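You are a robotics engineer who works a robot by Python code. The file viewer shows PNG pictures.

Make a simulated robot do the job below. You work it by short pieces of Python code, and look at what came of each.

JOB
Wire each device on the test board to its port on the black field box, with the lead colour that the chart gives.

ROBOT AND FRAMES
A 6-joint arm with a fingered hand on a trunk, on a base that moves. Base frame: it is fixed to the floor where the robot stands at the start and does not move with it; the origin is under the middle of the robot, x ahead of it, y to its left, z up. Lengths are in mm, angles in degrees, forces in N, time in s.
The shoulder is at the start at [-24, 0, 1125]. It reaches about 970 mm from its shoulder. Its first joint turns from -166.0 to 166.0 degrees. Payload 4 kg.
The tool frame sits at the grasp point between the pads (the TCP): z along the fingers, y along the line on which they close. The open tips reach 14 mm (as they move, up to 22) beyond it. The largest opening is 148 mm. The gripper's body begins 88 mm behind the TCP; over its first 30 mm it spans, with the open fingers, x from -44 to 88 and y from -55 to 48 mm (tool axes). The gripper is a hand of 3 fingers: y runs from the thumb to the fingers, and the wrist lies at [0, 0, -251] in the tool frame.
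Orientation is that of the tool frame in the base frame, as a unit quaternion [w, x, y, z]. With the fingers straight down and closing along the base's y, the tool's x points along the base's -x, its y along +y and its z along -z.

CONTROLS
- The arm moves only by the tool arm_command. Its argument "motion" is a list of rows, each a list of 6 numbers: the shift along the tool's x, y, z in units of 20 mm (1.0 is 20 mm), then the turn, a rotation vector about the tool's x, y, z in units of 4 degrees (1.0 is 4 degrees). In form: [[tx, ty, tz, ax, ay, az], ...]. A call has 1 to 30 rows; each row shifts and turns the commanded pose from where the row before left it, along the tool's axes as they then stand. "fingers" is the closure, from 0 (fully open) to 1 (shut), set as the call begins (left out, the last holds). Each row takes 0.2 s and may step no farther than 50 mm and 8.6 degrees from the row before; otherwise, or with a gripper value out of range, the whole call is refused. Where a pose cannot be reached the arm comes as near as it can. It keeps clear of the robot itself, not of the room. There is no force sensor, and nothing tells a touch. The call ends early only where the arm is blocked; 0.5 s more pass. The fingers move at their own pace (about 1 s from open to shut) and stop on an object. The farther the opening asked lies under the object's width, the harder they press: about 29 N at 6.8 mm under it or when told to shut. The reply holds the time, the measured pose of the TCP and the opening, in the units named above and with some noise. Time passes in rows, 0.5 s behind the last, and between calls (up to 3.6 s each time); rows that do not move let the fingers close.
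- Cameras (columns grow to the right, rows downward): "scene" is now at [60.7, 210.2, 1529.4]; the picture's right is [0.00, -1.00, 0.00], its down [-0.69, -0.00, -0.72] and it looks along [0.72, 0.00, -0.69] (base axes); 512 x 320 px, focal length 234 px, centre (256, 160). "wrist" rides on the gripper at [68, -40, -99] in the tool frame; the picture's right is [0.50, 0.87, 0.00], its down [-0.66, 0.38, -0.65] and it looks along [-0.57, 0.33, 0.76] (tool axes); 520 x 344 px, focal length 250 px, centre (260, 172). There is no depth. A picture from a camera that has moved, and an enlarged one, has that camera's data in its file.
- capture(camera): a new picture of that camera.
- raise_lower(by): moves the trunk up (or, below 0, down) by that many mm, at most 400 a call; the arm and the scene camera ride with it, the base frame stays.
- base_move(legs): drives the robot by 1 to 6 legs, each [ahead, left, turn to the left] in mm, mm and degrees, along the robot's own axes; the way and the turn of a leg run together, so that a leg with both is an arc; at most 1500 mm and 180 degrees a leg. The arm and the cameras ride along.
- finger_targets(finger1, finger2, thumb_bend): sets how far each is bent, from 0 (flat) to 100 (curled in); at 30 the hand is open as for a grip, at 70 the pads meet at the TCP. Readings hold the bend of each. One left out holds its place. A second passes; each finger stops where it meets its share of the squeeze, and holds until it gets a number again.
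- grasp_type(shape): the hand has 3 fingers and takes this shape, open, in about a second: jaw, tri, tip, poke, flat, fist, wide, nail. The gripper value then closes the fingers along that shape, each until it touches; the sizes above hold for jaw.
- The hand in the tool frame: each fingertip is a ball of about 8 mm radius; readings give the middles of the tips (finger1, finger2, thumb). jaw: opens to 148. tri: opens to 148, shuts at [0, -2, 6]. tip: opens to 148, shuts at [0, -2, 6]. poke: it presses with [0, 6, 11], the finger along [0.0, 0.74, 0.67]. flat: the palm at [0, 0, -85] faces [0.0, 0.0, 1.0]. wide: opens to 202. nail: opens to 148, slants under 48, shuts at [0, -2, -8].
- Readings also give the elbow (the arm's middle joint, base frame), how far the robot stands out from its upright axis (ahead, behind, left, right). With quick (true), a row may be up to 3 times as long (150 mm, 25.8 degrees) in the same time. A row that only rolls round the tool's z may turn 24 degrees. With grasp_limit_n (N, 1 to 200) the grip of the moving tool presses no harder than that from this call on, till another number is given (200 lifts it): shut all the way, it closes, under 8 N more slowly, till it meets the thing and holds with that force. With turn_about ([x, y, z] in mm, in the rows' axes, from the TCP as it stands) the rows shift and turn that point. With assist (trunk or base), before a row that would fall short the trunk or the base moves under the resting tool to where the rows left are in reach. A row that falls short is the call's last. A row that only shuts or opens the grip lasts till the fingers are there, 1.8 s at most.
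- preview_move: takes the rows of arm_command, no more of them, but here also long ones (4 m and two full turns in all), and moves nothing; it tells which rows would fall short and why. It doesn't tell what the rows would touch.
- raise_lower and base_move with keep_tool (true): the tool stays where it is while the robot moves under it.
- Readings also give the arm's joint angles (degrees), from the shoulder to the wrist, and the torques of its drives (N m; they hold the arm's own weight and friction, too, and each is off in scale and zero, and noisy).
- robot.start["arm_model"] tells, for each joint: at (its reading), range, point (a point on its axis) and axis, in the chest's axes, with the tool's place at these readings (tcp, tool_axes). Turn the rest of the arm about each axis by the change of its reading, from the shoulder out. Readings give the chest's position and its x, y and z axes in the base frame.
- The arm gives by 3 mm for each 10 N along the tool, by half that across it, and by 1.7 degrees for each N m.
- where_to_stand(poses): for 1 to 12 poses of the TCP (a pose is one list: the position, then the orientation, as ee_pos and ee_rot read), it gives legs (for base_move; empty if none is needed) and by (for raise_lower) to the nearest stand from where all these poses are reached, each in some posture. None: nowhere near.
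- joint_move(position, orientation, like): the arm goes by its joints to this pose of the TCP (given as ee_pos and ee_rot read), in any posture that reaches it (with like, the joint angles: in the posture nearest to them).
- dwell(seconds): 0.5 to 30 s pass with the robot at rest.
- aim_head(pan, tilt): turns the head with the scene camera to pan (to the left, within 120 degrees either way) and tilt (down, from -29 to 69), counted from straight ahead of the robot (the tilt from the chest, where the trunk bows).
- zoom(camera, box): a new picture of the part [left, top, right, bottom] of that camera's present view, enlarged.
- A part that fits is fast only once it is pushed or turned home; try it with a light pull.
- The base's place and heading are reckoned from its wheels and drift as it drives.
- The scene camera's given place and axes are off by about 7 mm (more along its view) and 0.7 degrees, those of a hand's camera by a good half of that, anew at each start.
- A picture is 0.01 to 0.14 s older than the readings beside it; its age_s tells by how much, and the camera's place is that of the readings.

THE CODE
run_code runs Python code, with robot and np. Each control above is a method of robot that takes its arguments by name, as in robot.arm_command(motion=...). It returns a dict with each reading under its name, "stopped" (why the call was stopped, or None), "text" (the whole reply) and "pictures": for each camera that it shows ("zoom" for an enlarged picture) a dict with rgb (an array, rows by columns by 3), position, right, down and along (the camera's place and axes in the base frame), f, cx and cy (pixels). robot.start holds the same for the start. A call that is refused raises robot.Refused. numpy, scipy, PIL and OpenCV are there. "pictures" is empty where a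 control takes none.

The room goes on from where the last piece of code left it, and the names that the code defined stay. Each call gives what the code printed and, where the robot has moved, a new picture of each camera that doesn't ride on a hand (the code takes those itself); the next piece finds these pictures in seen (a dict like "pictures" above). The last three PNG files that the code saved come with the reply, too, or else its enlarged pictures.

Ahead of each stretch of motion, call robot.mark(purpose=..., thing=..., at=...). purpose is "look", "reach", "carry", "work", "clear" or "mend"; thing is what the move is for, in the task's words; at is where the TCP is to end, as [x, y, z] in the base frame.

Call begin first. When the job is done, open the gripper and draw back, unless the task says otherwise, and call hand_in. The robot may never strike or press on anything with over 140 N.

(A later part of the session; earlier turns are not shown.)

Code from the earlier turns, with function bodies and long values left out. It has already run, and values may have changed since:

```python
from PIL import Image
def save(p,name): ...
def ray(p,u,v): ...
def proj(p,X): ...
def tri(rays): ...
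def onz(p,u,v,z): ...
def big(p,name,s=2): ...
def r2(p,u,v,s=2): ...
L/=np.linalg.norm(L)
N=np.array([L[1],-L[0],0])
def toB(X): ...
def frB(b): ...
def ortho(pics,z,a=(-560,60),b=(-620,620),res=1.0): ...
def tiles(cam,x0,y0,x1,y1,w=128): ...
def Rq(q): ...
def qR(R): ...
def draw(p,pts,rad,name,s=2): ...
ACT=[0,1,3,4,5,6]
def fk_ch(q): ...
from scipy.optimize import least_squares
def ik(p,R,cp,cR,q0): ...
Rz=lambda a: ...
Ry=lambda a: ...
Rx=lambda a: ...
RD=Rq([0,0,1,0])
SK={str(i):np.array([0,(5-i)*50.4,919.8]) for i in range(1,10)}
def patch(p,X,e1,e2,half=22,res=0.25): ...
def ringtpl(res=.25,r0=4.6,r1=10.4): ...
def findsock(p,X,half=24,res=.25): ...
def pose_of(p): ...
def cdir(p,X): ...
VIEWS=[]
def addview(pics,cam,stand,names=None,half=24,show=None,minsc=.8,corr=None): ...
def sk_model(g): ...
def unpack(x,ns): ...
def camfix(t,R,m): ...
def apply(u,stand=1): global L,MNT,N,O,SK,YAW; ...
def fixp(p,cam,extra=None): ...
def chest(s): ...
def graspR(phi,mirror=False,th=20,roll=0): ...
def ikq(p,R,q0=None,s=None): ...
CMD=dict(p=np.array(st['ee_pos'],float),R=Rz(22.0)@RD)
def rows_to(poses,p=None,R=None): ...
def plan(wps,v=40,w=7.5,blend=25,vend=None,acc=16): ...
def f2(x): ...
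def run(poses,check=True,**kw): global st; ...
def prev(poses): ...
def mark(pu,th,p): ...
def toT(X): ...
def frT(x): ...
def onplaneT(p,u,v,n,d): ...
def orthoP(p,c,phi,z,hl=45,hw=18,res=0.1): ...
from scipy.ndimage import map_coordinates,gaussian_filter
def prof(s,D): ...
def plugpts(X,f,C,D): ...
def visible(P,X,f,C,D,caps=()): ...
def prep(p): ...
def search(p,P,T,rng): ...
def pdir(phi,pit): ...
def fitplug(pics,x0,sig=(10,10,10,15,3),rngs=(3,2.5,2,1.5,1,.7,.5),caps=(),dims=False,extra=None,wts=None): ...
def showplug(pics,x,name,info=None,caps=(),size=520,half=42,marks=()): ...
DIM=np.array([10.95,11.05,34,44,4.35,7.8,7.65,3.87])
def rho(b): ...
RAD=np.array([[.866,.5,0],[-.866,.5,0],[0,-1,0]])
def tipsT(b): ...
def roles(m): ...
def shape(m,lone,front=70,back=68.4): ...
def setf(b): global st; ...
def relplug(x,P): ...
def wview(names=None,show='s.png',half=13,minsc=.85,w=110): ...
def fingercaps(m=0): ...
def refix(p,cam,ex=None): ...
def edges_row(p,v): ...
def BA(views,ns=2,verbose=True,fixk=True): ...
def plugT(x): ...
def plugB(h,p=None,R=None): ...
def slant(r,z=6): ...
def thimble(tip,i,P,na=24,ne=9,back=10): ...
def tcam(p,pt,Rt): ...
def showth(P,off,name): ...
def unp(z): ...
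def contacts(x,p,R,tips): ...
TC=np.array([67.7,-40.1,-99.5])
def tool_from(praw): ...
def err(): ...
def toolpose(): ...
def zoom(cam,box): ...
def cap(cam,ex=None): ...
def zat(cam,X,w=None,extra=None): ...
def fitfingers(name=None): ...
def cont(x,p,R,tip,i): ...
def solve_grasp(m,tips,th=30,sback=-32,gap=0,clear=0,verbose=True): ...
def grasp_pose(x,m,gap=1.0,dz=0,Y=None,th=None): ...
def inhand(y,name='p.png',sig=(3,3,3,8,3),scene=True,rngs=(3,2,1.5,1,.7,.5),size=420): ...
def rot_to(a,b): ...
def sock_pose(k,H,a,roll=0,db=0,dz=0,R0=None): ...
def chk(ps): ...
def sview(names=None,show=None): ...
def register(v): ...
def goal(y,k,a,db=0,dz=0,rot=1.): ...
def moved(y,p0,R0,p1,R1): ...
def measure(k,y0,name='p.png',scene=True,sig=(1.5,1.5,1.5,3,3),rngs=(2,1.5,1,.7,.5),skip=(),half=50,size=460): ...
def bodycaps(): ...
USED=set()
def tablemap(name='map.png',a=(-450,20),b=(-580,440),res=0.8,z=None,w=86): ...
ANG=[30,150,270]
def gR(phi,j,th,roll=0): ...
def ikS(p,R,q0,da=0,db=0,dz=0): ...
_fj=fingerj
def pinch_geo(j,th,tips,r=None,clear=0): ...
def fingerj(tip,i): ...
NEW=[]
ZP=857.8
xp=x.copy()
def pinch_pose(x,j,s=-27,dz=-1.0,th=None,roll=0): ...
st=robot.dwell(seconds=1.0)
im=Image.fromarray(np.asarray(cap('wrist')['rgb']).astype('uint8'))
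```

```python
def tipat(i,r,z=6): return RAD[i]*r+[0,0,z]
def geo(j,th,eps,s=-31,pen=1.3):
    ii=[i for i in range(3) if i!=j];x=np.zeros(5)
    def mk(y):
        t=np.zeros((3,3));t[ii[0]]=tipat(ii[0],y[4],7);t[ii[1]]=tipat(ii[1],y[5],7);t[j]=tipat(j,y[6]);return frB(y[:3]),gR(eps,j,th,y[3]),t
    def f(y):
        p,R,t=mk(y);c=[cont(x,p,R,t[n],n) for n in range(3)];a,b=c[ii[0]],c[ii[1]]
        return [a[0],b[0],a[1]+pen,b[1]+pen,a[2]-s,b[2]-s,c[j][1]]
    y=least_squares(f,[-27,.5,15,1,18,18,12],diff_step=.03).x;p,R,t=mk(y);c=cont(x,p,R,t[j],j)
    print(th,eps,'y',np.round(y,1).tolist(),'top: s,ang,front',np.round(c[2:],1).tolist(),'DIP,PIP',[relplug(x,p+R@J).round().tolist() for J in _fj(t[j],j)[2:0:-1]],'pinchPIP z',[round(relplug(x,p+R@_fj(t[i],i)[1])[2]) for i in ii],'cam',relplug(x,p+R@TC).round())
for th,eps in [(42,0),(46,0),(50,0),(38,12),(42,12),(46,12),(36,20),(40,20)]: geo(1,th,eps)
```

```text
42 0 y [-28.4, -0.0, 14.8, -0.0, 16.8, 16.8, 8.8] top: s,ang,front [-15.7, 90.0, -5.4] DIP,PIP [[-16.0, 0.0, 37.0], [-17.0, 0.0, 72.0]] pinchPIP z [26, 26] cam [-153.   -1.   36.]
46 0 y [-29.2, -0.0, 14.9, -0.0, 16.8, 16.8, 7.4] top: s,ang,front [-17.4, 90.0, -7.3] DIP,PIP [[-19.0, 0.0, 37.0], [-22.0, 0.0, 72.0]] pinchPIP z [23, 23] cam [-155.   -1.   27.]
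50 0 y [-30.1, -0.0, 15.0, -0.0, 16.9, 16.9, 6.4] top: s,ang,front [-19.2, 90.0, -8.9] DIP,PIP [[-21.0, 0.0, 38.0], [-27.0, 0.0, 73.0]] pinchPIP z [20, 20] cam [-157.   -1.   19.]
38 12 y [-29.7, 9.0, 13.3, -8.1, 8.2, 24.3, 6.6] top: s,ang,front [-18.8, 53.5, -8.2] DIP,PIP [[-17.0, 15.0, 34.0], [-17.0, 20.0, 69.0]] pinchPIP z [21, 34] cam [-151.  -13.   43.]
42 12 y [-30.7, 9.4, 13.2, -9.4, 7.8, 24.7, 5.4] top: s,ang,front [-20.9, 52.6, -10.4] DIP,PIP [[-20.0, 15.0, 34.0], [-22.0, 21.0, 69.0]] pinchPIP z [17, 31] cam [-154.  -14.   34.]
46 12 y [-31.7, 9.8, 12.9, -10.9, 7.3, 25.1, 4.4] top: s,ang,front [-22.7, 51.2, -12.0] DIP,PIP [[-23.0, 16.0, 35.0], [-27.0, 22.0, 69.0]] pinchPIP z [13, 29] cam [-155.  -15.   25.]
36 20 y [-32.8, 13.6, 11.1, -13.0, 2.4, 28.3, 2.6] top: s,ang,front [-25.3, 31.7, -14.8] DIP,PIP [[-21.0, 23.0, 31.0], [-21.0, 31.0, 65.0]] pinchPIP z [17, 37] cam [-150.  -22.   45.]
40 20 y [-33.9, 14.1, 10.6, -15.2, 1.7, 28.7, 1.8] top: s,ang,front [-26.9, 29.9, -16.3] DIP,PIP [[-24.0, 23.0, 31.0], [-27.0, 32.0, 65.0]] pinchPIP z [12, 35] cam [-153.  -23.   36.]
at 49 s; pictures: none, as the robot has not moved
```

```python
TH=43
for k in ['5','6','3','DOCK']: print(k,ikq(frB(SK[k]+[-28,0,15]),gR(0,0,TH),[0,35,0,80,0,25,60])[0][ACT].round())
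setf([69.5,62.5,62.5])
pg,Rg=pinch_pose(xp,0,s=-31.5,dz=-.6);print(relplug(xp,pg));pg=pg-1.2*N+.3*L
mark('reach','black lead, second plug',pg)
ps=plan([(pg+[0,0,14],Rg),(pg,Rg)],v=12,w=4,blend=5,acc=5);chk(ps);run(ps);print(st['fingertips'],st['joint torques'])
y=inhand(xp,sig=(2,2,1,3,1))
```

```text
5 [ -3.  18.  99. -17.   8.  78.]
6 [ 3. 18. 99. 20.  8. 38.]
3 [-15.  21.  96. -52.  16. 120.]
DOCK [-3. 11. 92. -6. 22. 68.]
bend [69.0, 62.0, 62.0] tips [[9.1, 5.2, 6.2], [-18.6, 10.8, 5.8], [0.2, -21.1, 5.3]] 
[-27.1  -0.   15.6]
q min [24, 33, 75, 46, 65, -54, 0] max [26, 36, 77, 54, 67, -46, 0]
t 51.4 rows 5 at [-76.1, -135.17, 872.9] err [1.59, 0.27, -0.51] [-0.19, 0.04, -0.11] q [26, 36, 77, 54, 66, -54]
[[9.1, 5.2, 6.2], [-20.0, 12.2, 5.7], [-0.1, -22.0, 6.1]] [1.5, -22.95, -0.94, -7.22, 0.64, 0.26, 0.06]
plug [-61.98, -112.16, 858.19, 58.98, -0.86] 139 147 tips [[9.22, 4.63, 6.41], [-19.86, 11.25, 6.13], [-0.22, -23.47, 6.1]]
contacts [[16.0, 0.7, -12.3, 87.0, -2.1], [-2.0, 3.9, -31.0, 3.0, -20.5], [-2.2, 3.6, -32.1, 2.1, -21.8]]
at 51 s; pictures: scene, p.png
```

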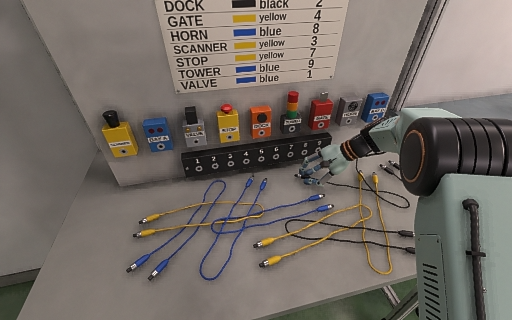

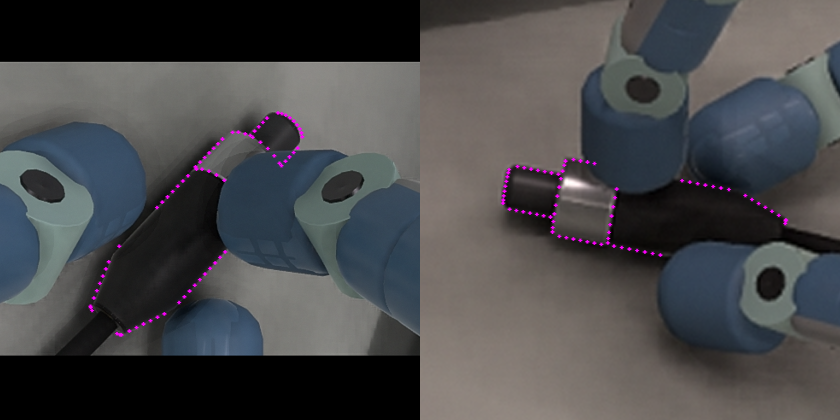

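```python
setf([None,69.5,69.5]);print(st['joint torques'],err(),st['width'])
y=inhand(y,sig=(2,2,1,3,2));q=relplug(y,frT(st['fingertips']));print(q,np.hypot(q[:,1],q[:,2]))
```

```text
bend [69.0, 67.0, 68.0] tips [[9.1, 5.2, 6.2], [-7.8, 9.2, 7.7], [0.3, -7.9, 3.2]] 
[2.05, -20.51, -0.85, -6.6, 0.3, 0.03, 0.04] (array([1.5, 0.5, 1.4]), array([-0.2,  0. , -0.2])) 0.9
plug [-64.06, -109.05, 858.76, 67.21, -1.33] 98 107 tips [[9.4, 4.71, 6.4], [-7.92, 8.57, 7.77], [0.22, -9.58, 3.37]]
contacts [[17.3, 2.0, -13.9, 87.5, -3.8], [3.9, -3.4, -27.2, 27.7, -16.6], [5.7, -4.0, -29.1, 37.0, -17.9]]
[[-16.5  -0.9  18.2]
 [-25.9 -11.7   8.3]
 [-27.8   7.5  10.5]] [18.2 14.3 12.9]
at 54 s; pictures: scene, p.png
```

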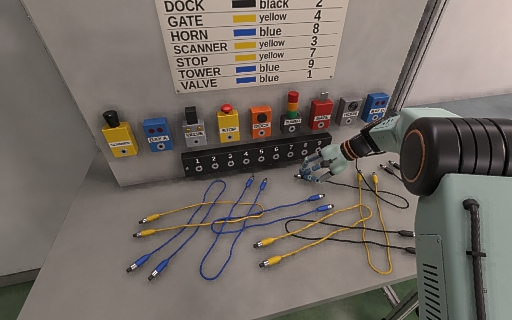

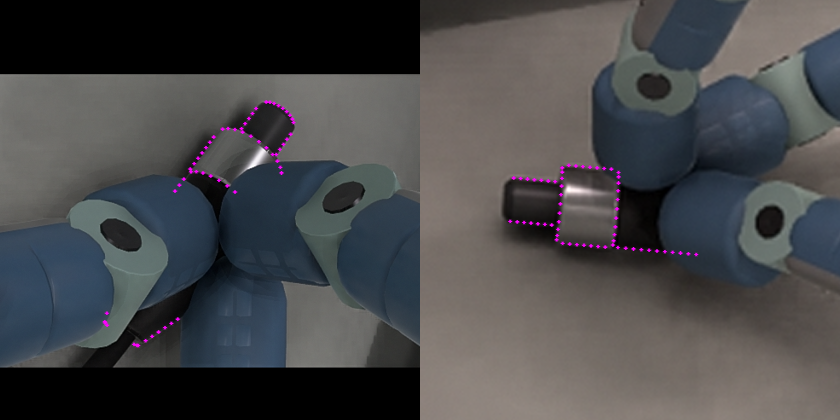

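```python
def AR(phi,j,th,eps,roll):
    sg=1 if j==1 else -1   # +1: lone finger on the left
    return Rz(YAW+phi-sg*eps)@Rx(-sg*roll)@Ry(-th)@RD@Rz(180-ANG[j]) 
def AR2(phi,j,th,dl,yaw,roll):
    sg=1 if j==1 else -1
    return Rz(YAW+phi+sg*yaw)@Rx(-sg*roll)@Ry(-th)@RD@Rz(180-ANG[j]+sg*dl)
def geoA(j,th,rb=12.3,r3=9.3,skew=3,s=-31.5,pen=1.3,cl=-1.5,verbose=True):
    i=1-j;x=np.zeros(5);sg=1 if j==1 else -1
    def mk(y):
        t=np.zeros((3,3));t[i]=tipat(i,y[5],8.5);t[2]=tipat(2,rb,6.3);t[j]=tipat(j,r3,6.3);return frB(y[:3]),AR2(0,j,th,30,y[3],y[4]),t
    def f(y):
        p,R,t=mk(y);a,b=cont(x,p,R,t[i],i),cont(x,p,R,t[2],2)
        return [a[0]-cl,b[0]-cl,a[1]+pen,b[1]+pen,a[2]-s-skew,b[2]-s]
    y=least_squares(f,[-27,-6*sg,13,10,8,22],diff_step=.03).x;p,R,t=mk(y);c=cont(x,p,R,t[j],j)
    if verbose: print(j,th,rb,skew,'y',np.round(y,1).tolist(),'third gap,s,ang,front',np.round(c[1:],1).tolist(),'DIP,PIP',[relplug(x,p+R@J).round().tolist() for J in _fj(t[j],j)[2:0:-1]],'thumb DIP,PIP',[relplug(x,p+R@J).round().tolist() for J in _fj(t[2],2)[2:0:-1]],'cam',relplug(x,p+R@TC).round(),'balls z',[round(relplug(x,p+R@t[n])[2],1) for n in (i,2)])
    return y
for th,rb,sk in [(33,12.3,3),(36,12.3,3),(36,14,3),(36,12.3,5),(39,12.3,3),(39,14,2)]: geoA(0,th,rb,skew=sk)
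```

```text
0 33 12.3 3 y [-27.0, 6.0, 12.6, 14.8, 9.7, 21.6] third gap,s,ang,front [-1.8, -13.6, 60.3, -2.3] DIP,PIP [[-12.0, 11.0, 33.0], [-9.0, 16.0, 67.0]] thumb DIP,PIP [[-47.0, 26.0, 10.0], [-74.0, 41.0, 24.0]] cam [-64.  82. 108.] balls z [np.float64(1.9), np.float64(2.7)]
0 36 12.3 3 y [-27.6, 6.0, 12.8, 14.2, 10.7, 21.6] third gap,s,ang,front [-1.0, -14.4, 61.8, -3.6] DIP,PIP [[-14.0, 11.0, 34.0], [-13.0, 16.0, 68.0]] thumb DIP,PIP [[-47.0, 26.0, 9.0], [-75.0, 41.0, 22.0]] cam [-70.  81. 106.] balls z [np.float64(2.0), np.float64(2.8)]
0 36 14 3 y [-27.3, 4.2, 13.1, 16.6, 12.4, 20.1] third gap,s,ang,front [-1.5, -13.9, 69.0, -3.1] DIP,PIP [[-14.0, 8.0, 34.0], [-13.0, 12.0, 69.0]] thumb DIP,PIP [[-47.0, 26.0, 9.0], [-74.0, 42.0, 23.0]] cam [-67.  78. 108.] balls z [np.float64(2.1), np.float64(2.7)]
0 36 12.3 5 y [-27.1, 6.3, 12.8, 10.2, 10.6, 21.9] third gap,s,ang,front [-0.4, -14.0, 58.6, -3.4] DIP,PIP [[-14.0, 12.0, 34.0], [-13.0, 17.0, 68.0]] thumb DIP,PIP [[-48.0, 24.0, 9.0], [-77.0, 38.0, 22.0]] cam [-74.  78. 106.] balls z [np.float64(2.0), np.float64(2.8)]
0 39 12.3 3 y [-28.3, 5.9, 12.9, 13.6, 11.7, 21.6] third gap,s,ang,front [-0.3, -15.2, 63.1, -4.9] DIP,PIP [[-16.0, 11.0, 34.0], [-17.0, 16.0, 69.0]] thumb DIP,PIP [[-47.0, 26.0, 8.0], [-76.0, 41.0, 20.0]] cam [-75.  81. 104.] balls z [np.float64(2.0), np.float64(2.8)]
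0 39 14 2 y [-28.3, 4.0, 13.3, 17.9, 13.5, 20.0] third gap,s,ang,front [-0.9, -15.1, 71.5, -4.7] DIP,PIP [[-16.0, 7.0, 35.0], [-16.0, 11.0, 70.0]] thumb DIP,PIP [[-47.0, 26.0, 8.0], [-74.0, 43.0, 21.0]] cam [-70.  79. 106.] balls z [np.float64(2.2), np.float64(2.7)]
at 54 s; pictures: none, as the robot has not moved
```

```python
TH=37;YA={0:geoA(0,TH,skew=4.5),1:geoA(1,TH,skew=4.5)}
def gpose(x,j,gap=0,dz=0,ds=0):
    y=YA[j];sg=1 if j==1 else -1
    return frB(x[:3])+Rz(YAW+x[3])@np.array([y[0]+ds,y[1]-sg*(gap+1.3),y[2]+dz]),AR2(x[3],j,TH,30,y[3],y[4])
xp=np.r_[y[:2],ZP,y[3]-3,0]
mark('mend','black lead, second plug',gpose(xp,0)[0])
setf([69.5,58,67.7])
pg,Rg=gpose(xp,0,gap=1.5)
ps=plan([(CMD['p']+[0,0,12],CMD['R']),(pg+[0,0,18],Rg)],v=14,w=6,blend=6,acc=6);chk(ps);run(ps);print(st['fingertips'])
def locate(x0,name='p.png',size=360,rngs=(4,3,2,1.5,1,.7,.5),sig=(6,6,3,10,3),wrist=True):
    n=len(VIEWS);names=[q for q in SK if q not in USED];exw=exs=None
    if wrist and wview(names=names,show=None): exw,_=register(VIEWS[-1])
    if sview(names): exs,_=register(VIEWS[-1])
    NEW.extend(VIEWS[n:]);del VIEWS[n:]
    Xc=frB(x0[:3])-14*pdir(*x0[3:5]);pics=([zat('wrist',Xc,140,exw)] if wrist else [])+[zat('scene',Xc,70,exs)];cp=fingercaps(-1)
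    cp2=cp+bodycaps()[:1]
    x,inf=fitplug(pics,x0,sig=sig,caps=cp2,rngs=rngs);showplug(pics,x,name,size=size,caps=cp2)
    print('plug',f2(x),'inl',inf['inl'],inf['n'],'exw',None if exw is None else f2(exw[:3]));return x
xp=locate(xp)
```

```text
0 37 12.3 4.5 y [-27.4, 6.2, 12.8, 11.0, 11.0, 21.8] third gap,s,ang,front [-0.3, -14.4, 59.9, -3.9] DIP,PIP [[-14.0, 12.0, 34.0], [-14.0, 17.0, 69.0]] thumb DIP,PIP [[-48.0, 25.0, 9.0], [-77.0, 39.0, 21.0]] cam [-75.  79. 105.] balls z [np.float64(2.0), np.float64(2.8)]
1 37 12.3 4.5 y [-27.4, -6.2, 12.8, 11.0, 11.0, 21.8] third gap,s,ang,front [-0.3, -14.4, 59.9, -3.9] DIP,PIP [[-14.0, -12.0, 34.0], [-14.0, -17.0, 69.0]] thumb DIP,PIP [[-48.0, -25.0, 9.0], [-77.0, -39.0, 21.0]] cam [-149.   16.   43.] balls z [np.float64(2.0), np.float64(2.8)]
bend [69.0, 57.0, 67.0] tips [[9.1, 5.2, 6.2], [-25.5, 16.9, 6.0], [0.0, -11.7, 5.1]] 
q min [25, 35, 72, 47, 66, -64, 0] max [26, 36, 77, 54, 71, -54, 0]
t 57.4 rows 6 at [-83.31, -129.24, 888.4] err [1.0, 0.26, 0.71] [0.1, -0.0, -0.27] q [25, 36, 73, 47, 71, -64]
[[9.1, 5.2, 6.2], [-28.8, 16.9, 5.9], [-0.6, -12.8, 5.8]]
plug [-61.75, -110.49, 855.23, 63.55, -5.97] inl 96 103 exw [-0.88, 0.74, -0.65]
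at 57 s; pictures: scene, p.png
```

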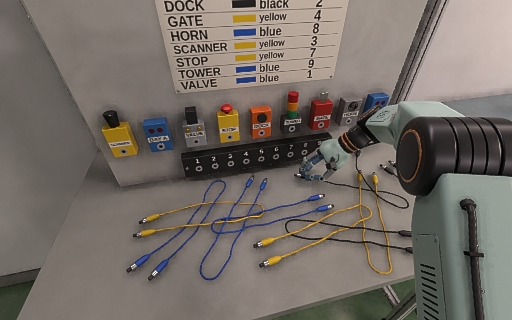

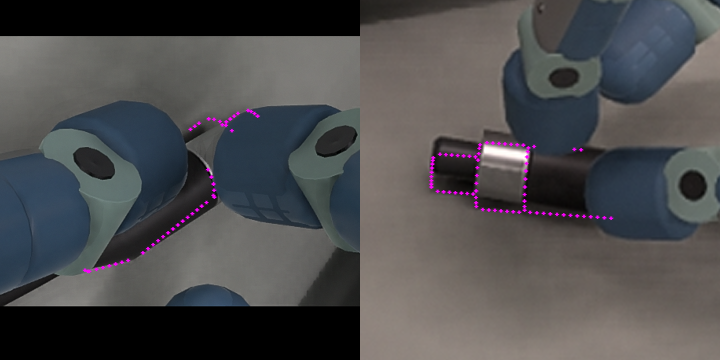

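```python
def edgescore(pics,x,caps,vis=None):
    X=frB(x[:3]);f=pdir(*x[3:5]);tot=0;V=[]
    for n,p in enumerate(pics):
        P,T=plugpts(X,f,p['position'],DIM);v=vis[n] if vis else visible(P,X,f,p['position'],DIM,caps);V.append(v)
        uv=proj(p,P[v]);t=proj(p,P[v]+.05*T[v])-uv;t/=np.linalg.norm(t,axis=1,keepdims=True)+1e-12;nn=np.stack([-t[:,1],t[:,0]],1)*(p['f']/((X-p['position'])@p['along'])*.7);im=prep(p);g=0
        for k in range(3):
            s=lambda Z:map_coordinates(im[...,k],[Z[:,1]-.5,Z[:,0]-.5],order=1,mode='nearest');g=g+(s(uv+nn)-s(uv-nn))**2
        tot+=np.minimum(np.sqrt(g),45).sum()
    return tot,V
def coarse(pics,x0,caps,span=6,dphi=9,step=1.2,astep=3):
    _,V=edgescore(pics,x0,caps);best=[];f=Rz(x0[3])
    for dp in np.arange(-dphi,dphi+.1,astep):
        for u in np.arange(-span,span+.1,step):
            for w in np.arange(-span,span+.1,step):
                x=np.array(x0,float);c=x[:3]+f@[-16+u,w,0];x[3]+=dp;x[:3]=c+Rz(x[3])@[16,0,0];best.append((edgescore(pics,x,caps,V)[0],x))
    return max(best,key=lambda b:b[0])[1]
def locate(x0,name='p.png',size=360,sig=(6,6,.5,10,.5),wrist=True,span=5,dphi=6,search_=True):
    n=len(VIEWS);names=[q for q in SK if q not in USED];exw=exs=None
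    if wrist and wview(names=names,show=None): exw,_=register(VIEWS[-1])
    if sview(names): exs,_=register(VIEWS[-1])
    NEW.extend(VIEWS[n:]);del VIEWS[n:]
    Xc=frB(x0[:3])-14*pdir(*x0[3:5]);pics=([zat('wrist',Xc,140,exw)] if wrist else [])+[zat('scene',Xc,70,exs)];cp=fingercaps(-1)+bodycaps()[:1]
    x1=coarse(pics,np.array(x0,float),cp,span,dphi) if search_ else x0
    x,inf=fitplug(pics,x1,sig=sig,caps=cp,rngs=(1.5,1.2,1,.7,.5));showplug(pics,x,name,size=size,caps=cp)
    print('plug',f2(x),'inl',inf['inl'],inf['n'],'exw',None if exw is None else f2(exw[:3]));return x
xp=locate(np.array([-62,-111,ZP,62,0]))
```

```text
plug [-60.33, -110.74, 858.21, 62.1, 0.26] inl 98 99 exw [-0.89, 0.74, -0.65]
at 57 s; pictures: p.png
```

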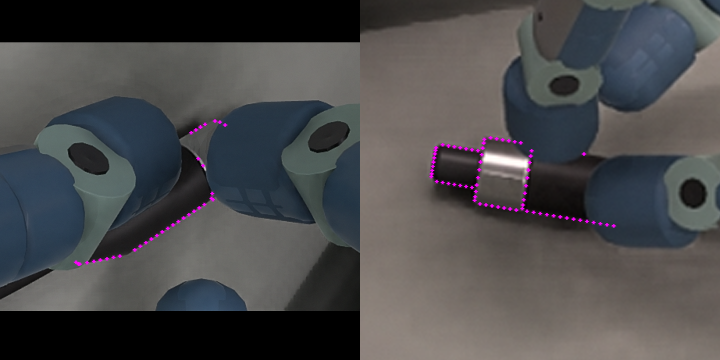

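```python
CMD['p']=CMD['p']+1.1*N;xp[2]=ZP;xp[4]=0
p1,Rg=gpose(xp,0,gap=1.5);pg,_=gpose(xp,0,gap=-.9)
mark('reach','black lead, second plug',pg)
run([(p1+[0,0,13],Rg),(p1+[0,0,6],Rg),(p1+[0,0,1.5],Rg),((p1+pg)/2,Rg),(pg,Rg)]);print(st['fingertips'],st['joint torques'])
y=inhand(xp,sig=(2,2,1,3,1),name='p0.png',rngs=(2,1.5,1,.7,.5))
```

```text
t 58.7 rows 5 at [-80.71, -131.91, 870.7] err [-1.47, -0.28, 0.46] [-0.03, -0.11, -0.39] q [25, 36, 74, 48, 68, -64]
[[9.1, 5.2, 6.2], [-26.2, 15.2, 5.9], [-0.6, -12.8, 5.8]] [1.96, -21.98, -0.87, -7.62, 0.44, 0.36, 0.13]
plug [-61.64, -110.17, 859.28, 61.79, 0.44] 95 100 tips [[9.15, 4.65, 6.48], [-27.0, 15.47, 5.59], [-0.28, -14.42, 6.31]]
contacts [[12.0, -0.4, -14.5, 57.1, -3.9], [-1.5, 7.7, -31.4, 3.4, -20.8], [-3.3, -0.1, -33.6, -0.9, -23.6]]
at 59 s; pictures: scene, p0.png
```

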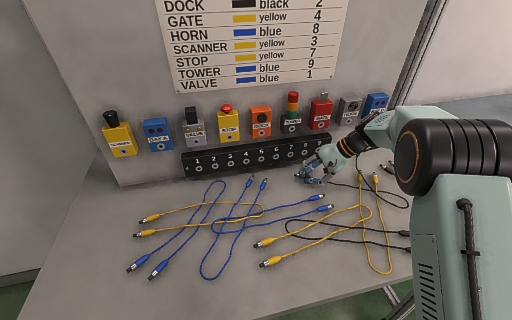

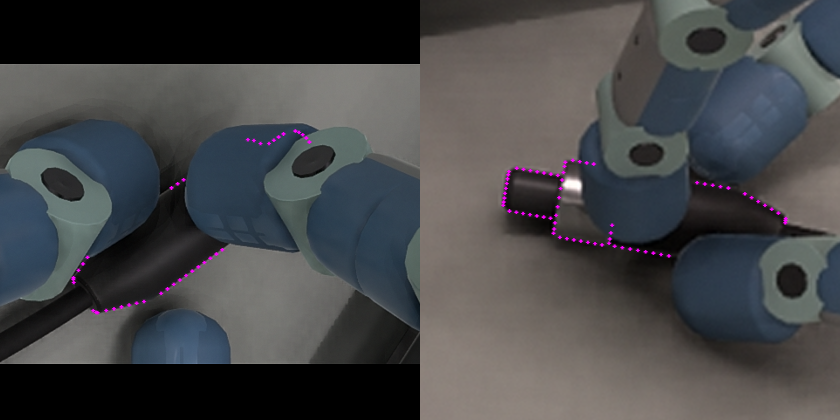

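```python
setf([None,65,68.3]);print(st['joint torques'],err(),st['width'])
y=inhand(y,sig=(2,2,1,3,2),rngs=(2,1.5,1,.7,.5));q=relplug(y,frT(st['fingertips']));print(q,np.hypot(q[:,1],q[:,2]))
```

```text
bend [69.0, 65.0, 67.0] tips [[9.1, 5.2, 6.2], [-13.9, 8.5, 7.0], [0.1, -13.8, 5.7]] 
[1.59, -21.65, -1.0, -6.67, 0.35, 0.34, 0.05] (array([-1.4, -0.3,  0.6]), array([-0. , -0.1, -0.4])) 5.7
plug [-62.05, -110.21, 862.24, 61.22, 4.12] 36 41 tips [[9.63, 4.5, 6.5], [-14.55, 8.09, 6.59], [-0.22, -14.28, 5.87]]
contacts [[10.2, -1.9, -13.2, 54.1, -2.2], [-1.1, -5.5, -28.0, 11.1, -16.8], [-3.5, -0.9, -33.7, -1.6, -23.7]]
[[-15.6   8.5  11.7]
 [-26.2 -10.    2.6]
 [-32.4  15.6   1.2]] [14.5 10.4 15.6]
at 62 s; pictures: scene, p.png
```

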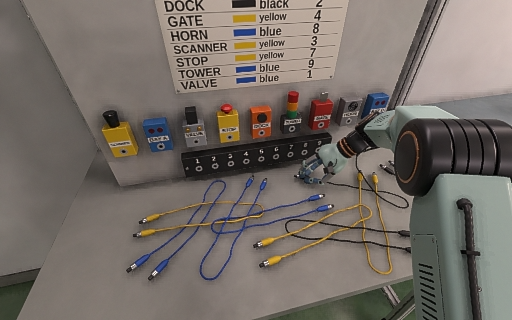

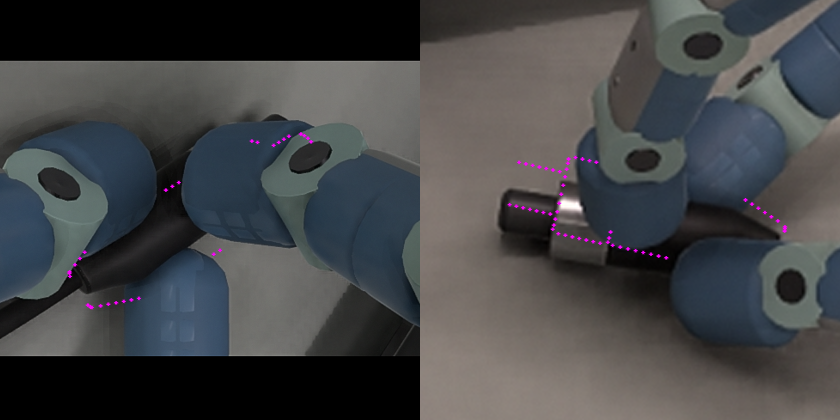

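```python
def relcont(y):
    tp=fitfingers();q=relplug(y,frT(st['fingertips']));print('tips',f2(tp),'\ncontacts',[np.round(cont(y,*toolpose(),t,i),1).tolist() for i,t in enumerate(tp)],'\nballs',q.round(1).tolist(),np.hypot(q[:,1],q[:,2]))
def locate2(x0,name='p.png',size=500,sig=(3,3,3,10,5),span=5,dphi=9):
    Xc=frB(x0[:3])-14*pdir(*x0[3:5]);pics=[zat('wrist',Xc,140),zat('scene',Xc,60)];cp=fingercaps(-1.5)+bodycaps()[:1]
    x1=coarse(pics,np.array(x0,float),cp,span,dphi)
    x,inf=fitplug(pics,x1,sig=sig,caps=cp,rngs=(2,1.5,1.2,1,.7,.5));showplug(pics,x,name,size=size,caps=cp);print('plug',f2(x),'inl',inf['inl'],inf['n']);return x
y=locate2(np.array([-66,-108,859,68,0]));relcont(y)
```

```text
plug [-65.91, -107.82, 859.79, 62.76, 0.53] inl 101 105
tips [[9.64, 4.49, 6.48], [-14.55, 8.09, 6.61], [-0.21, -14.3, 5.83]] 
contacts [[11.8, -2.4, -14.2, 68.3, -3.7], [-0.3, -1.7, -28.7, 10.7, -17.6], [-3.1, -4.5, -33.6, -0.4, -23.6]] 
balls [[-16.4, 4.4, 13.1], [-27.0, -13.8, 3.4], [-32.3, 11.9, 1.6]] [13.9 14.3 12. ]
at 62 s; pictures: p.png
```

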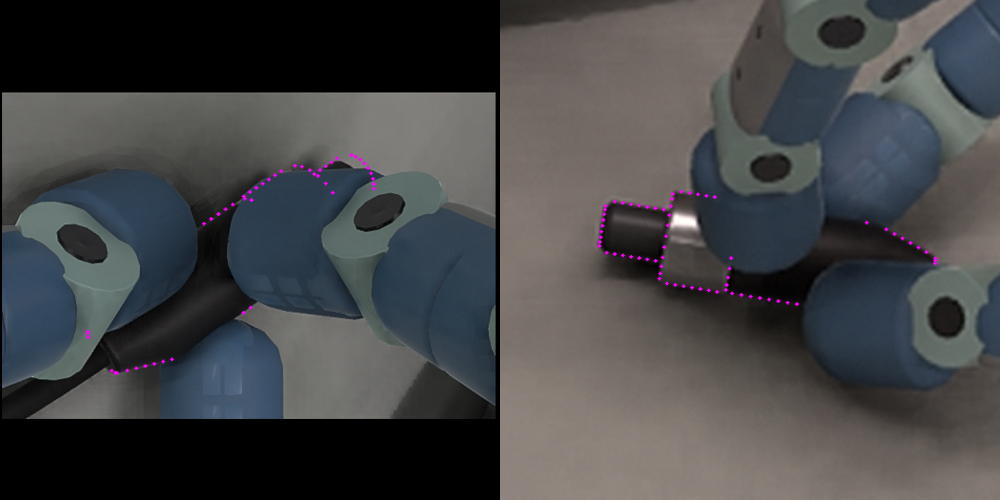

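```python
H=plugT(y)
mark('carry','black lead to port 6',pg+[0,0,28])
run(plan([(pg+[0,0,28],Rg)],v=12,acc=6));print(st['fingertips'],st['bend'],st['joint torques'])
y0=plugB(H);print(f2(y0));y=locate2(y0,sig=(3,3,3,10,10),span=2.4,dphi=3);relcont(y)
```

```text
t 63.0 rows 4 at [-80.51, -132.2, 898.6] err [-1.31, -0.24, 0.39] [-0.02, -0.08, -0.3] q [25, 35, 73, 47, 70, -62]
[[9.1, 5.2, 6.2], [-16.0, 8.6, 6.2], [0.3, -10.9, 5.8]] [69.0, 65.0, 68.0] [1.63, -21.83, -0.86, -7.82, 0.66, 0.33, 0.09]
[-65.86, -107.75, 887.51, 62.88, 0.48]
plug [-68.86, -111.16, 889.14, 56.12, 0.97] inl 34 39
tips [[9.25, 4.31, 6.28], [-15.8, 8.2, 6.42], [-0.12, -12.92, 6.0]] 
contacts [[10.1, -4.7, -10.6, 72.7, -0.2], [-2.2, 3.0, -22.7, 3.5, -11.6], [-4.1, -7.6, -23.6, 61.4, -19.5]] 
balls [[-12.2, 1.9, 11.6], [-22.1, -19.2, 1.6], [-27.0, 5.7, 1.4]] [11.7 19.3  5.9]
at 63 s; pictures: scene, p.png
```

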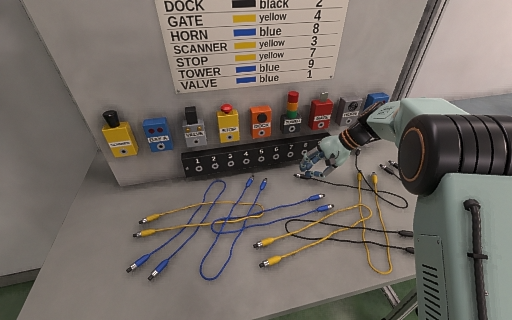

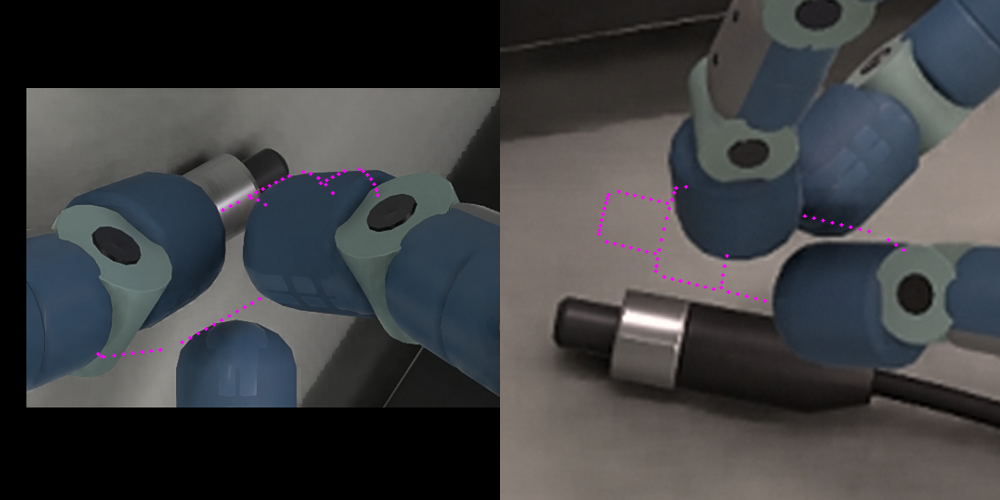

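```python
xp=locate(np.array([-65,-108,ZP,62,0]),size=450)
print(st['text'])
Zs=zat('scene',frB(xp[:3])-14*pdir(*xp[3:]),40);big(Zs,'c.png')
```

```text
plug [-59.58, -109.77, 857.83, 58.99, -0.79] inl 123 124 exw [0.27, 1.13, 0.29]
t: 63.0
ee_pos: [653.5, 227.0, 898.6]
ee_rot: [-0.123, 0.406, 0.853, 0.304]
width: 2.8
shape: fingers
bend: [69.0, 65.0, 68.0]
fingertips: [[9.1, 5.2, 6.2], [-16.0, 8.6, 6.2], [0.3, -10.9, 5.8]]
joint angles: [25.2, 34.7, 0.0, 72.6, 46.8, 69.9, -61.9]
joint torques: [1.63, -21.83, -0.86, -7.82, 0.66, 0.33, 0.09]
elbow: [320.2, 101.2, 1222.6]
joints allow a turn about the tool's z of: [230.0, -110.0]
trunk travel left (down, up): [-135.0, 182.0]
robot x, y, heading: [64.2, 104.8, 22.0]
stands out: [636.0, 317.0, 353.0, 316.0]
chest position: [2.2, 81.9, 992.2]
chest axes: [[0.9087, 0.3658, -0.2013], [-0.3734, 0.9277, 0.0], [0.1868, 0.0752, 0.9795]]
head pan, tilt: [-13.9, 39.0]
at 63 s; pictures: p.png, c.png
```

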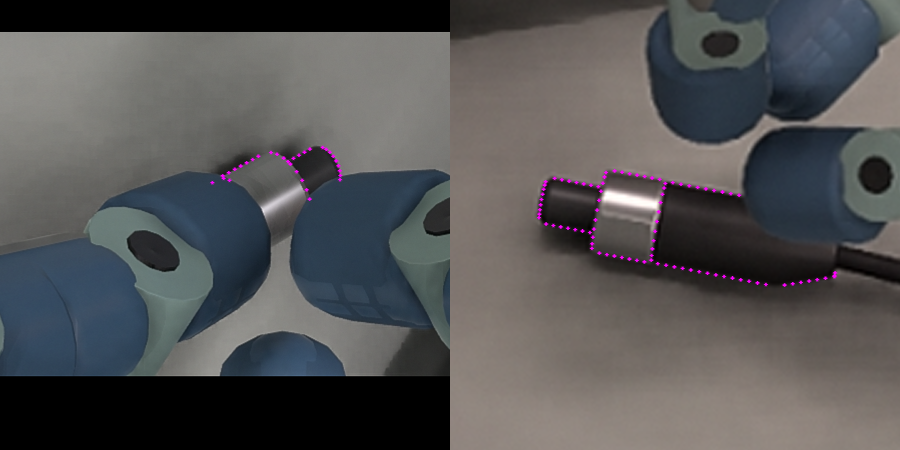

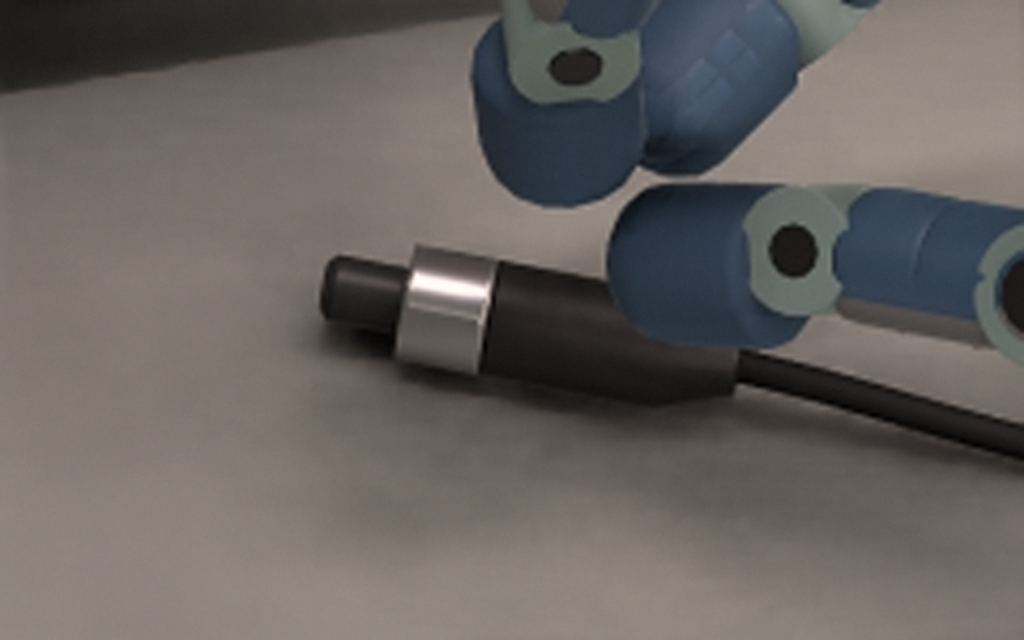

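```python
def geoA(j,th,rb=12.3,r3=9.5,skew=3,s=-29,pen=3.3,clb=-2.4,cls=-1.2,verbose=True):
    i=1-j;x=np.zeros(5);sg=1 if j==1 else -1
    def mk(y):
        t=np.zeros((3,3));t[i]=tipat(i,y[5],6.5);t[2]=tipat(2,rb,6.0);t[j]=tipat(j,r3,6.3);return frB(y[:3]),AR2(0,j,th,30,y[3],y[4]),t
    def f(y):
        p,R,t=mk(y);a,b=cont(x,p,R,t[i],i),cont(x,p,R,t[2],2)
        return [a[0]-cls,b[0]-clb,a[1]+pen,b[1]+pen,a[2]-s-skew,b[2]-s]
    y=least_squares(f,[-25,-5*sg,12,10,8,19],diff_step=.03).x;p,R,t=mk(y);c=cont(x,p,R,t[j],j)
    if verbose: print(j,th,rb,skew,'y',np.round(y,1).tolist(),'third gap,s,ang,front',np.round(c[1:],1).tolist(),'DIP,PIP',[relplug(x,p+R@J).round().tolist() for J in _fj(t[j],j)[2:0:-1]],'thumb DIP',relplug(x,p+R@_fj(t[2],2)[2]).round().tolist(),'cam',relplug(x,p+R@TC).round(),'balls',[relplug(x,p+R@t[n]).round(1).tolist() for n in (i,2,j)])
    return y
for th,rb,sk,r3 in [(37,12.3,3,9.5),(37,12.3,5,9.5),(37,10.5,3,9.5),(37,10.5,5,9.5),(37,10.5,5,11.5),(40,10.5,3,9.5),(40,12.3,4,11.5),(34,10.5,5,11.5)]: geoA(0,th,rb,r3,skew=sk)
```

```text
0 37 12.3 3 y [-25.2, 3.8, 11.4, 13.4, 12.8, 17.4] third gap,s,ang,front [-2.7, -11.9, 66.9, -1.5] DIP,PIP [[-12.0, 8.0, 33.0], [-12.0, 12.0, 68.0]] thumb DIP [-45.0, 23.0, 8.0] cam [-70.  76. 106.] balls [[-25.1, -12.5, 2.5], [-28.0, 13.1, 1.8], [-14.1, 5.9, 12.4]]
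0 37 12.3 5 y [-24.6, 4.1, 11.4, 8.8, 12.6, 17.7] third gap,s,ang,front [-2.1, -11.6, 62.6, -1.2] DIP,PIP [[-12.0, 10.0, 33.0], [-12.0, 14.0, 68.0]] thumb DIP [-46.0, 22.0, 8.0] cam [-75.  72. 106.] balls [[-23.2, -12.4, 2.5], [-28.1, 13.2, 1.8], [-13.6, 7.2, 12.4]]
0 37 10.5 3 y [-25.8, 5.6, 11.0, 10.7, 10.8, 19.0] third gap,s,ang,front [-2.0, -12.6, 58.4, -2.1] DIP,PIP [[-13.0, 12.0, 32.0], [-13.0, 16.0, 67.0]] thumb DIP [-45.0, 23.0, 7.0] cam [-74.  78. 103.] balls [[-25.2, -12.5, 2.4], [-28.0, 13.2, 1.9], [-14.7, 8.3, 11.8]]
0 37 10.5 5 y [-25.3, 5.9, 11.0, 6.0, 10.7, 19.3] third gap,s,ang,front [-1.3, -12.5, 54.6, -2.1] DIP,PIP [[-13.0, 13.0, 32.0], [-13.0, 18.0, 67.0]] thumb DIP [-46.0, 22.0, 7.0] cam [-79.  75. 103.] balls [[-23.3, -12.4, 2.3], [-28.2, 13.3, 1.9], [-14.5, 9.5, 11.8]]
0 37 10.5 5 y [-25.3, 5.9, 11.0, 6.0, 10.7, 19.3] third gap,s,ang,front [0.1, -11.1, 55.3, -0.7] DIP,PIP [[-12.0, 13.0, 33.0], [-13.0, 18.0, 68.0]] thumb DIP [-46.0, 22.0, 7.0] cam [-79.  75. 103.] balls [[-23.3, -12.4, 2.3], [-28.2, 13.3, 1.9], [-13.0, 10.1, 13.0]]
0 40 10.5 3 y [-26.3, 5.6, 11.1, 9.9, 11.6, 19.0] third gap,s,ang,front [-1.4, -13.4, 59.7, -2.9] DIP,PIP [[-14.0, 11.0, 33.0], [-16.0, 16.0, 68.0]] thumb DIP [-46.0, 23.0, 6.0] cam [-79.  78. 101.] balls [[-25.2, -12.5, 2.4], [-28.1, 13.2, 1.9], [-15.3, 8.3, 12.5]]
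0 40 12.3 4 y [-25.5, 3.9, 11.5, 10.2, 13.7, 17.5] third gap,s,ang,front [-0.2, -11.2, 66.4, -0.7] DIP,PIP [[-13.0, 9.0, 35.0], [-15.0, 12.0, 69.0]] thumb DIP [-46.0, 22.0, 7.0] cam [-79.  73. 104.] balls [[-24.2, -12.5, 2.5], [-28.2, 13.2, 1.8], [-13.1, 6.9, 14.4]]
0 34 10.5 5 y [-24.7, 6.0, 10.9, 6.8, 9.8, 19.3] third gap,s,ang,front [-0.6, -10.3, 53.4, 0.5] DIP,PIP [[-10.0, 14.0, 32.0], [-9.0, 19.0, 67.0]] thumb DIP [-46.0, 22.0, 8.0] cam [-73.  76. 105.] balls [[-23.3, -12.4, 2.3], [-28.1, 13.3, 1.9], [-12.4, 10.2, 12.2]]
at 63 s; pictures: none, as the robot has not moved
```

```python
YA={0:geoA(0,TH,skew=4),1:geoA(1,TH,skew=4)}
def gpose(x,j,gap=0,dz=0,ds=0):
    y=YA[j];sg=1 if j==1 else -1
    return frB(x[:3])+Rz(YAW+x[3])@np.array([y[0]+ds,y[1]-sg*gap,y[2]+dz]),AR2(x[3],j,TH,30,y[3],y[4])
xp[2]=ZP;xp[4]=0;CMD['p']=CMD['p']-1.0*N
pg,Rg=gpose(xp,0,gap=1.8)
mark('mend','black lead, second plug',pg)
setf([None,59.5,None])
run(plan([(pg+[0,0,14],Rg),(pg,Rg)],v=10,blend=4,acc=5));print(st['fingertips'],st['joint torques'])
y=locate2(xp,span=1.2,dphi=0,sig=(2,2,2,3,.5),size=360);relcont(y)
```

```text
0 37 12.3 4 y [-24.9, 3.9, 11.4, 11.1, 12.7, 17.5] third gap,s,ang,front [-2.4, -11.7, 64.8, -1.3] DIP,PIP [[-12.0, 9.0, 33.0], [-12.0, 13.0, 68.0]] thumb DIP [-45.0, 23.0, 8.0] cam [-73.  74. 106.] balls [[-24.1, -12.5, 2.5], [-28.1, 13.2, 1.8], [-13.8, 6.5, 12.4]]
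1 37 12.3 4 y [-24.9, -3.9, 11.4, 11.1, 12.7, 17.5] third gap,s,ang,front [-2.4, -11.7, 64.8, -1.3] DIP,PIP [[-12.0, -9.0, 33.0], [-12.0, -13.0, 68.0]] thumb DIP [-45.0, -23.0, 8.0] cam [-146.   19.   40.] balls [[-24.1, 12.5, 2.5], [-28.1, -13.2, 1.8], [-13.8, -6.5, 12.4]]
bend [69.0, 59.0, 68.0] tips [[9.1, 5.2, 6.2], [-23.5, 13.4, 6.0], [0.4, -12.0, 6.1]] 
t 65.7 rows 5 at [-77.37, -129.48, 870.6] err [0.45, -1.01, 1.67] [-0.0, 0.15, -0.26] q [25, 37, 74, 48, 67, -61]
[[9.1, 5.2, 6.2], [-22.2, 14.7, 6.4], [0.4, -12.0, 6.1]] [1.65, -21.59, -0.87, -6.54, 0.44, 0.17, 0.08]
plug [-58.29, -110.36, 857.68, 59.67, 0.03] inl 91 91
tips [[9.15, 4.29, 6.27], [-23.63, 14.04, 6.08], [-0.21, -12.7, 6.21]] 
contacts [[13.4, 1.0, -12.2, 58.8, -1.8], [-0.9, 3.6, -27.9, 6.2, -17.2], [-1.0, -0.3, -29.9, 6.6, -19.7]] 
balls [[-13.9, 9.2, 14.8], [-25.8, -19.0, 3.3], [-28.2, 15.9, 3.9]] [17.4 19.3 16.4]
at 66 s; pictures: scene, p.png
```

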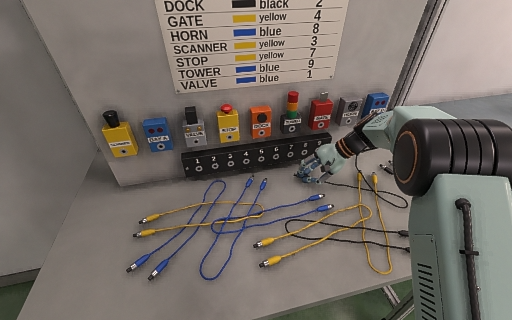

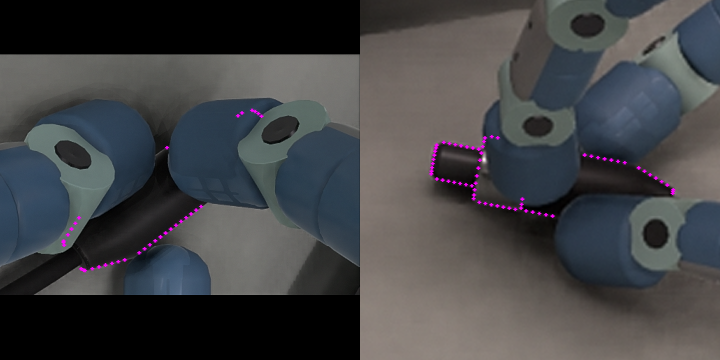

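```python
def truepose(names=None):
    """tool pose corrected by the sockets that the wrist camera sees"""
    n=len(VIEWS);ob=wview(names=names or [q for q in SK if q not in USED],show=None,minsc=.85);p,R=toolpose()
    if not ob: return p,R,None,[]
    v=VIEWS.pop();NEW.append(v);ex,_=register(v);t0,R0=camfix(v['t'],v['R'],MNT['wrist']);t1,R1=camfix(v['t'],v['R'],MNT['wrist']+ex);Q=R1@R0.T
    return t1+Q@(p-t0),Q@R,ex,list(ob)
p,R,ex,ks=truepose();print(ks,f2(ex),f2(toB(p)-toB(CMD['p'])),f2(toB(st['ee_pos'])-toB(CMD['p'])))
x=locate(y,search_=False,sig=(3,3,.15,5,.2),size=300);tp=fitfingers()
print([np.round(cont(x,p,R,t,i),1).tolist() for i,t in enumerate(tp)])
```

```text
['5', '6'] [-0.34, -0.2, 0.16, -0.0, -0.01, -0.02] [0.25, -1.03, 1.27] [-0.04, -1.31, 1.41]
plug [-59.08, -109.98, 858.48, 59.71, 0.08] inl 86 88 exw [-0.34, -0.2, 0.15]
[[12.2, -0.4, -12.2, 58.8, -1.7], [-2.1, 4.3, -27.9, 2.7, -17.2], [-2.1, -1.1, -29.8, 3.0, -19.7]]
at 66 s; pictures: p.png
```

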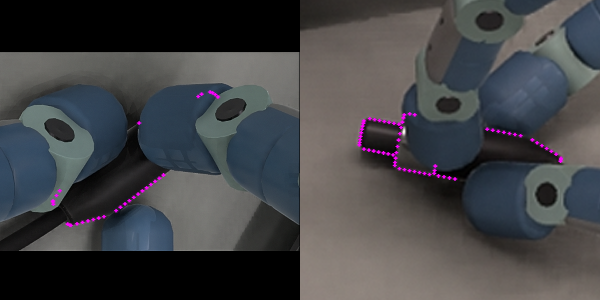

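```python
setf([None,70,None]);print(st['joint torques'],err(),st['width'])
y=locate2(x,span=3.6,dphi=6,sig=(2,2,1,5,2),size=420);relcont(y)
```

```text
bend [68.0, 62.0, 68.0] tips [[9.2, 5.4, 7.8], [-18.3, 11.6, 8.4], [0.3, -11.1, 5.9]] 
[0.6, -20.64, -0.94, -6.17, 0.25, 0.15, 0.1] (array([ 0.8, -0.9,  2.1]), array([-0.2, -0.1, -0.2])) 4.4
plug [-59.7, -108.43, 859.54, 60.57, 2.36] inl 91 98
tips [[8.91, 5.68, 7.55], [-18.32, 10.64, 8.49], [-0.3, -12.45, 5.97]] 
contacts [[11.8, -2.0, -10.6, 65.5, 0.2], [-2.0, -0.5, -26.2, 4.3, -15.3], [-1.0, -2.6, -30.4, 7.6, -20.1]] 
balls [[-12.7, 7.0, 12.8], [-24.9, -16.1, 2.0], [-28.2, 13.1, 4.0]] [14.5 16.2 13.7]
at 67 s; pictures: scene, p.png
```

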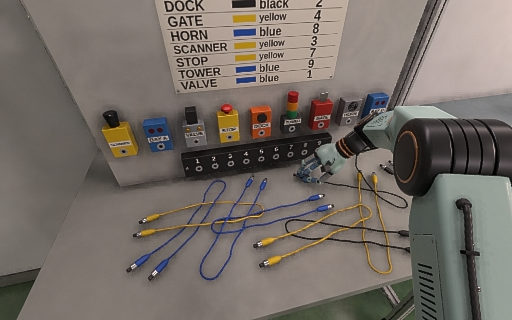

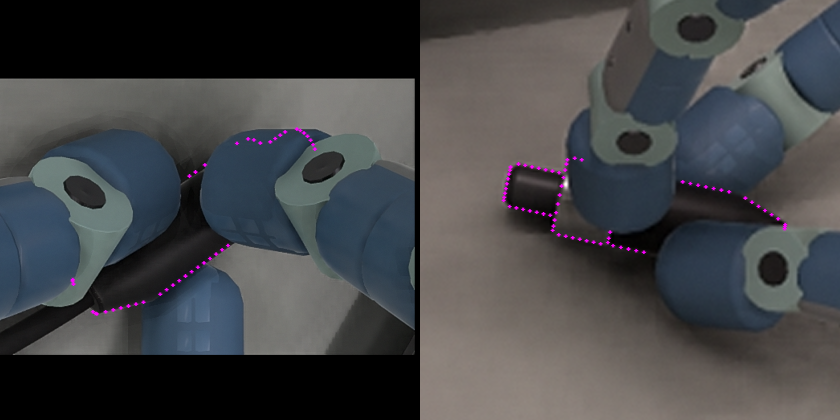

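```python
setf([None,64.5,68.3]);print(st['joint torques'],err())
y=locate2(y,span=2.4,dphi=3,sig=(2,2,1,5,2),size=300,name='p0.png');relcont(y)
setf([None,69,68.3]);print(st['joint torques'],err())
y=locate2(y,span=2.4,dphi=3,sig=(2,2,1,5,2),size=420);relcont(y)
```

```text
bend [68.0, 64.0, 68.0] tips [[9.7, 5.2, 7.4], [-14.7, 10.5, 8.1], [0.1, -12.8, 5.1]] 
[0.43, -19.94, -0.95, -5.48, 0.22, 0.47, 0.06] (array([ 0.6, -1.4,  2.6]), array([-0.1, -0.1, -0.3]))
plug [-61.27, -107.55, 860.02, 61.5, 2.89] inl 78 85
tips [[10.17, 4.44, 7.48], [-15.86, 9.26, 8.05], [0.11, -13.88, 5.64]] 
contacts [[12.2, -1.6, -10.9, 65.8, -0.1], [-0.7, -1.6, -26.8, 9.2, -15.8], [-0.7, -2.6, -31.5, 8.9, -21.1]] 
balls [[-13.1, 5.8, 13.5], [-24.4, -14.3, 3.8], [-30.1, 12.9, 4.3]] [14.6 14.8 13.6]
bend [69.0, 67.0, 70.0] tips [[8.4, 5.2, 7.1], [-9.4, 9.1, 7.8], [-0.6, -13.5, 8.4]] 
[-0.41, -17.09, -0.84, -5.46, 0.04, -0.37, 0.1] (array([-1.8, -2.4,  3.5]), array([ 0.1, -0.1, -0.1]))
plug [-63.43, -105.18, 859.57, 62.51, 0.6] inl 75 84
tips [[8.39, 4.53, 7.13], [-10.92, 11.48, 7.84], [0.07, -12.85, 8.71]] 
contacts [[12.6, -2.1, -15.8, 72.3, -5.2], [2.8, -1.3, -26.4, 21.4, -15.2], [-2.7, -4.3, -31.9, 1.6, -21.6]] 
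balls [[-17.6, 3.8, 13.9], [-25.7, -10.7, 6.4], [-31.8, 12.2, 1.2]] [14.4 12.4 12.2]
at 70 s; pictures: scene, p0.png, p.png
```

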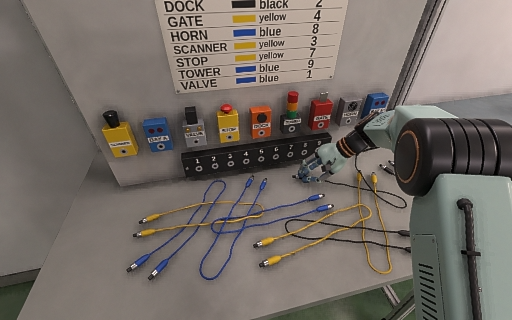

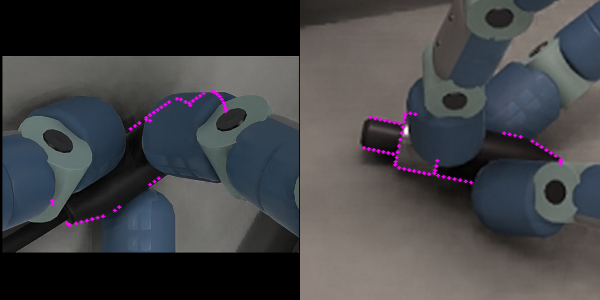

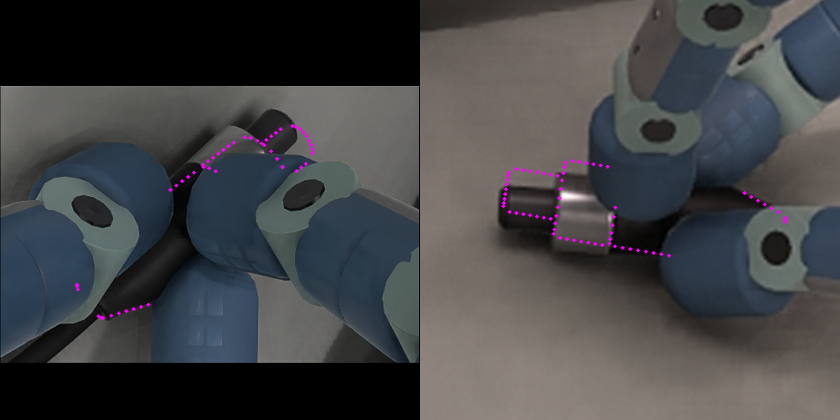

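```python
y=locate2(np.r_[y[0]-2.5,y[1]+1,858,y[3]+8,0],span=3.6,dphi=9,sig=(2,2,.7,5,1),size=420,name='p0.png');relcont(y)
H=plugT(y)
mark('carry','black lead to port 6',pg+[0,0,20])
run(plan([(pg+[0,0,20],Rg)],v=8,acc=4));print(st['fingertips'],st['bend'],st['joint torques'])
y0=plugB(H);print(f2(y0));y=locate2(y0,sig=(3,3,3,10,10),span=2.4,dphi=3,size=420);relcont(y)
```

```text
plug [-64.91, -104.11, 857.68, 66.06, -2.54] inl 91 104
tips [[8.39, 4.52, 7.13], [-10.78, 11.56, 7.89], [0.06, -12.85, 8.74]] 
contacts [[13.6, -1.3, -16.7, 74.4, -6.4], [3.3, -1.1, -27.9, 22.5, -16.8], [-2.5, -4.1, -31.6, 2.5, -21.1]] 
balls [[-18.6, 3.2, 14.8], [-27.0, -10.9, 6.8], [-31.5, 12.4, 1.4]] [15.1 12.8 12.4]
t 70.8 rows 4 at [-78.94, -128.85, 889.2] err [-0.78, -0.25, 1.04] [-0.05, -0.01, -0.12] q [25, 35, 74, 48, 68, -60]
[[9.7, 5.3, 6.3], [-1.7, 0.2, 3.1], [0.0, -13.5, 6.8]] [68.0, 73.0, 68.0] [1.56, -21.88, -0.83, -7.83, 0.54, 0.34, 0.1]
[-63.88, -101.94, 875.2, 66.09, -2.67]
plug [-65.57, -97.3, 879.0, 74.34, 6.63] inl 44 44
tips [[11.03, 5.09, 6.52], [-2.59, -0.09, 2.91], [-0.25, -14.28, 6.82]] 
contacts [[14.5, -0.3, -15.7, 75.2, -3.9], [7.7, -7.6, -33.3, 83.6, -22.7], [-0.1, -1.0, -35.4, 11.2, -24.3]] 
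balls [[-19.1, 3.5, 15.4], [-31.4, 2.3, 11.8], [-33.6, 14.3, 4.5]] [15.8 12.  15. ]
at 71 s; pictures: scene, p0.png, p.png
```

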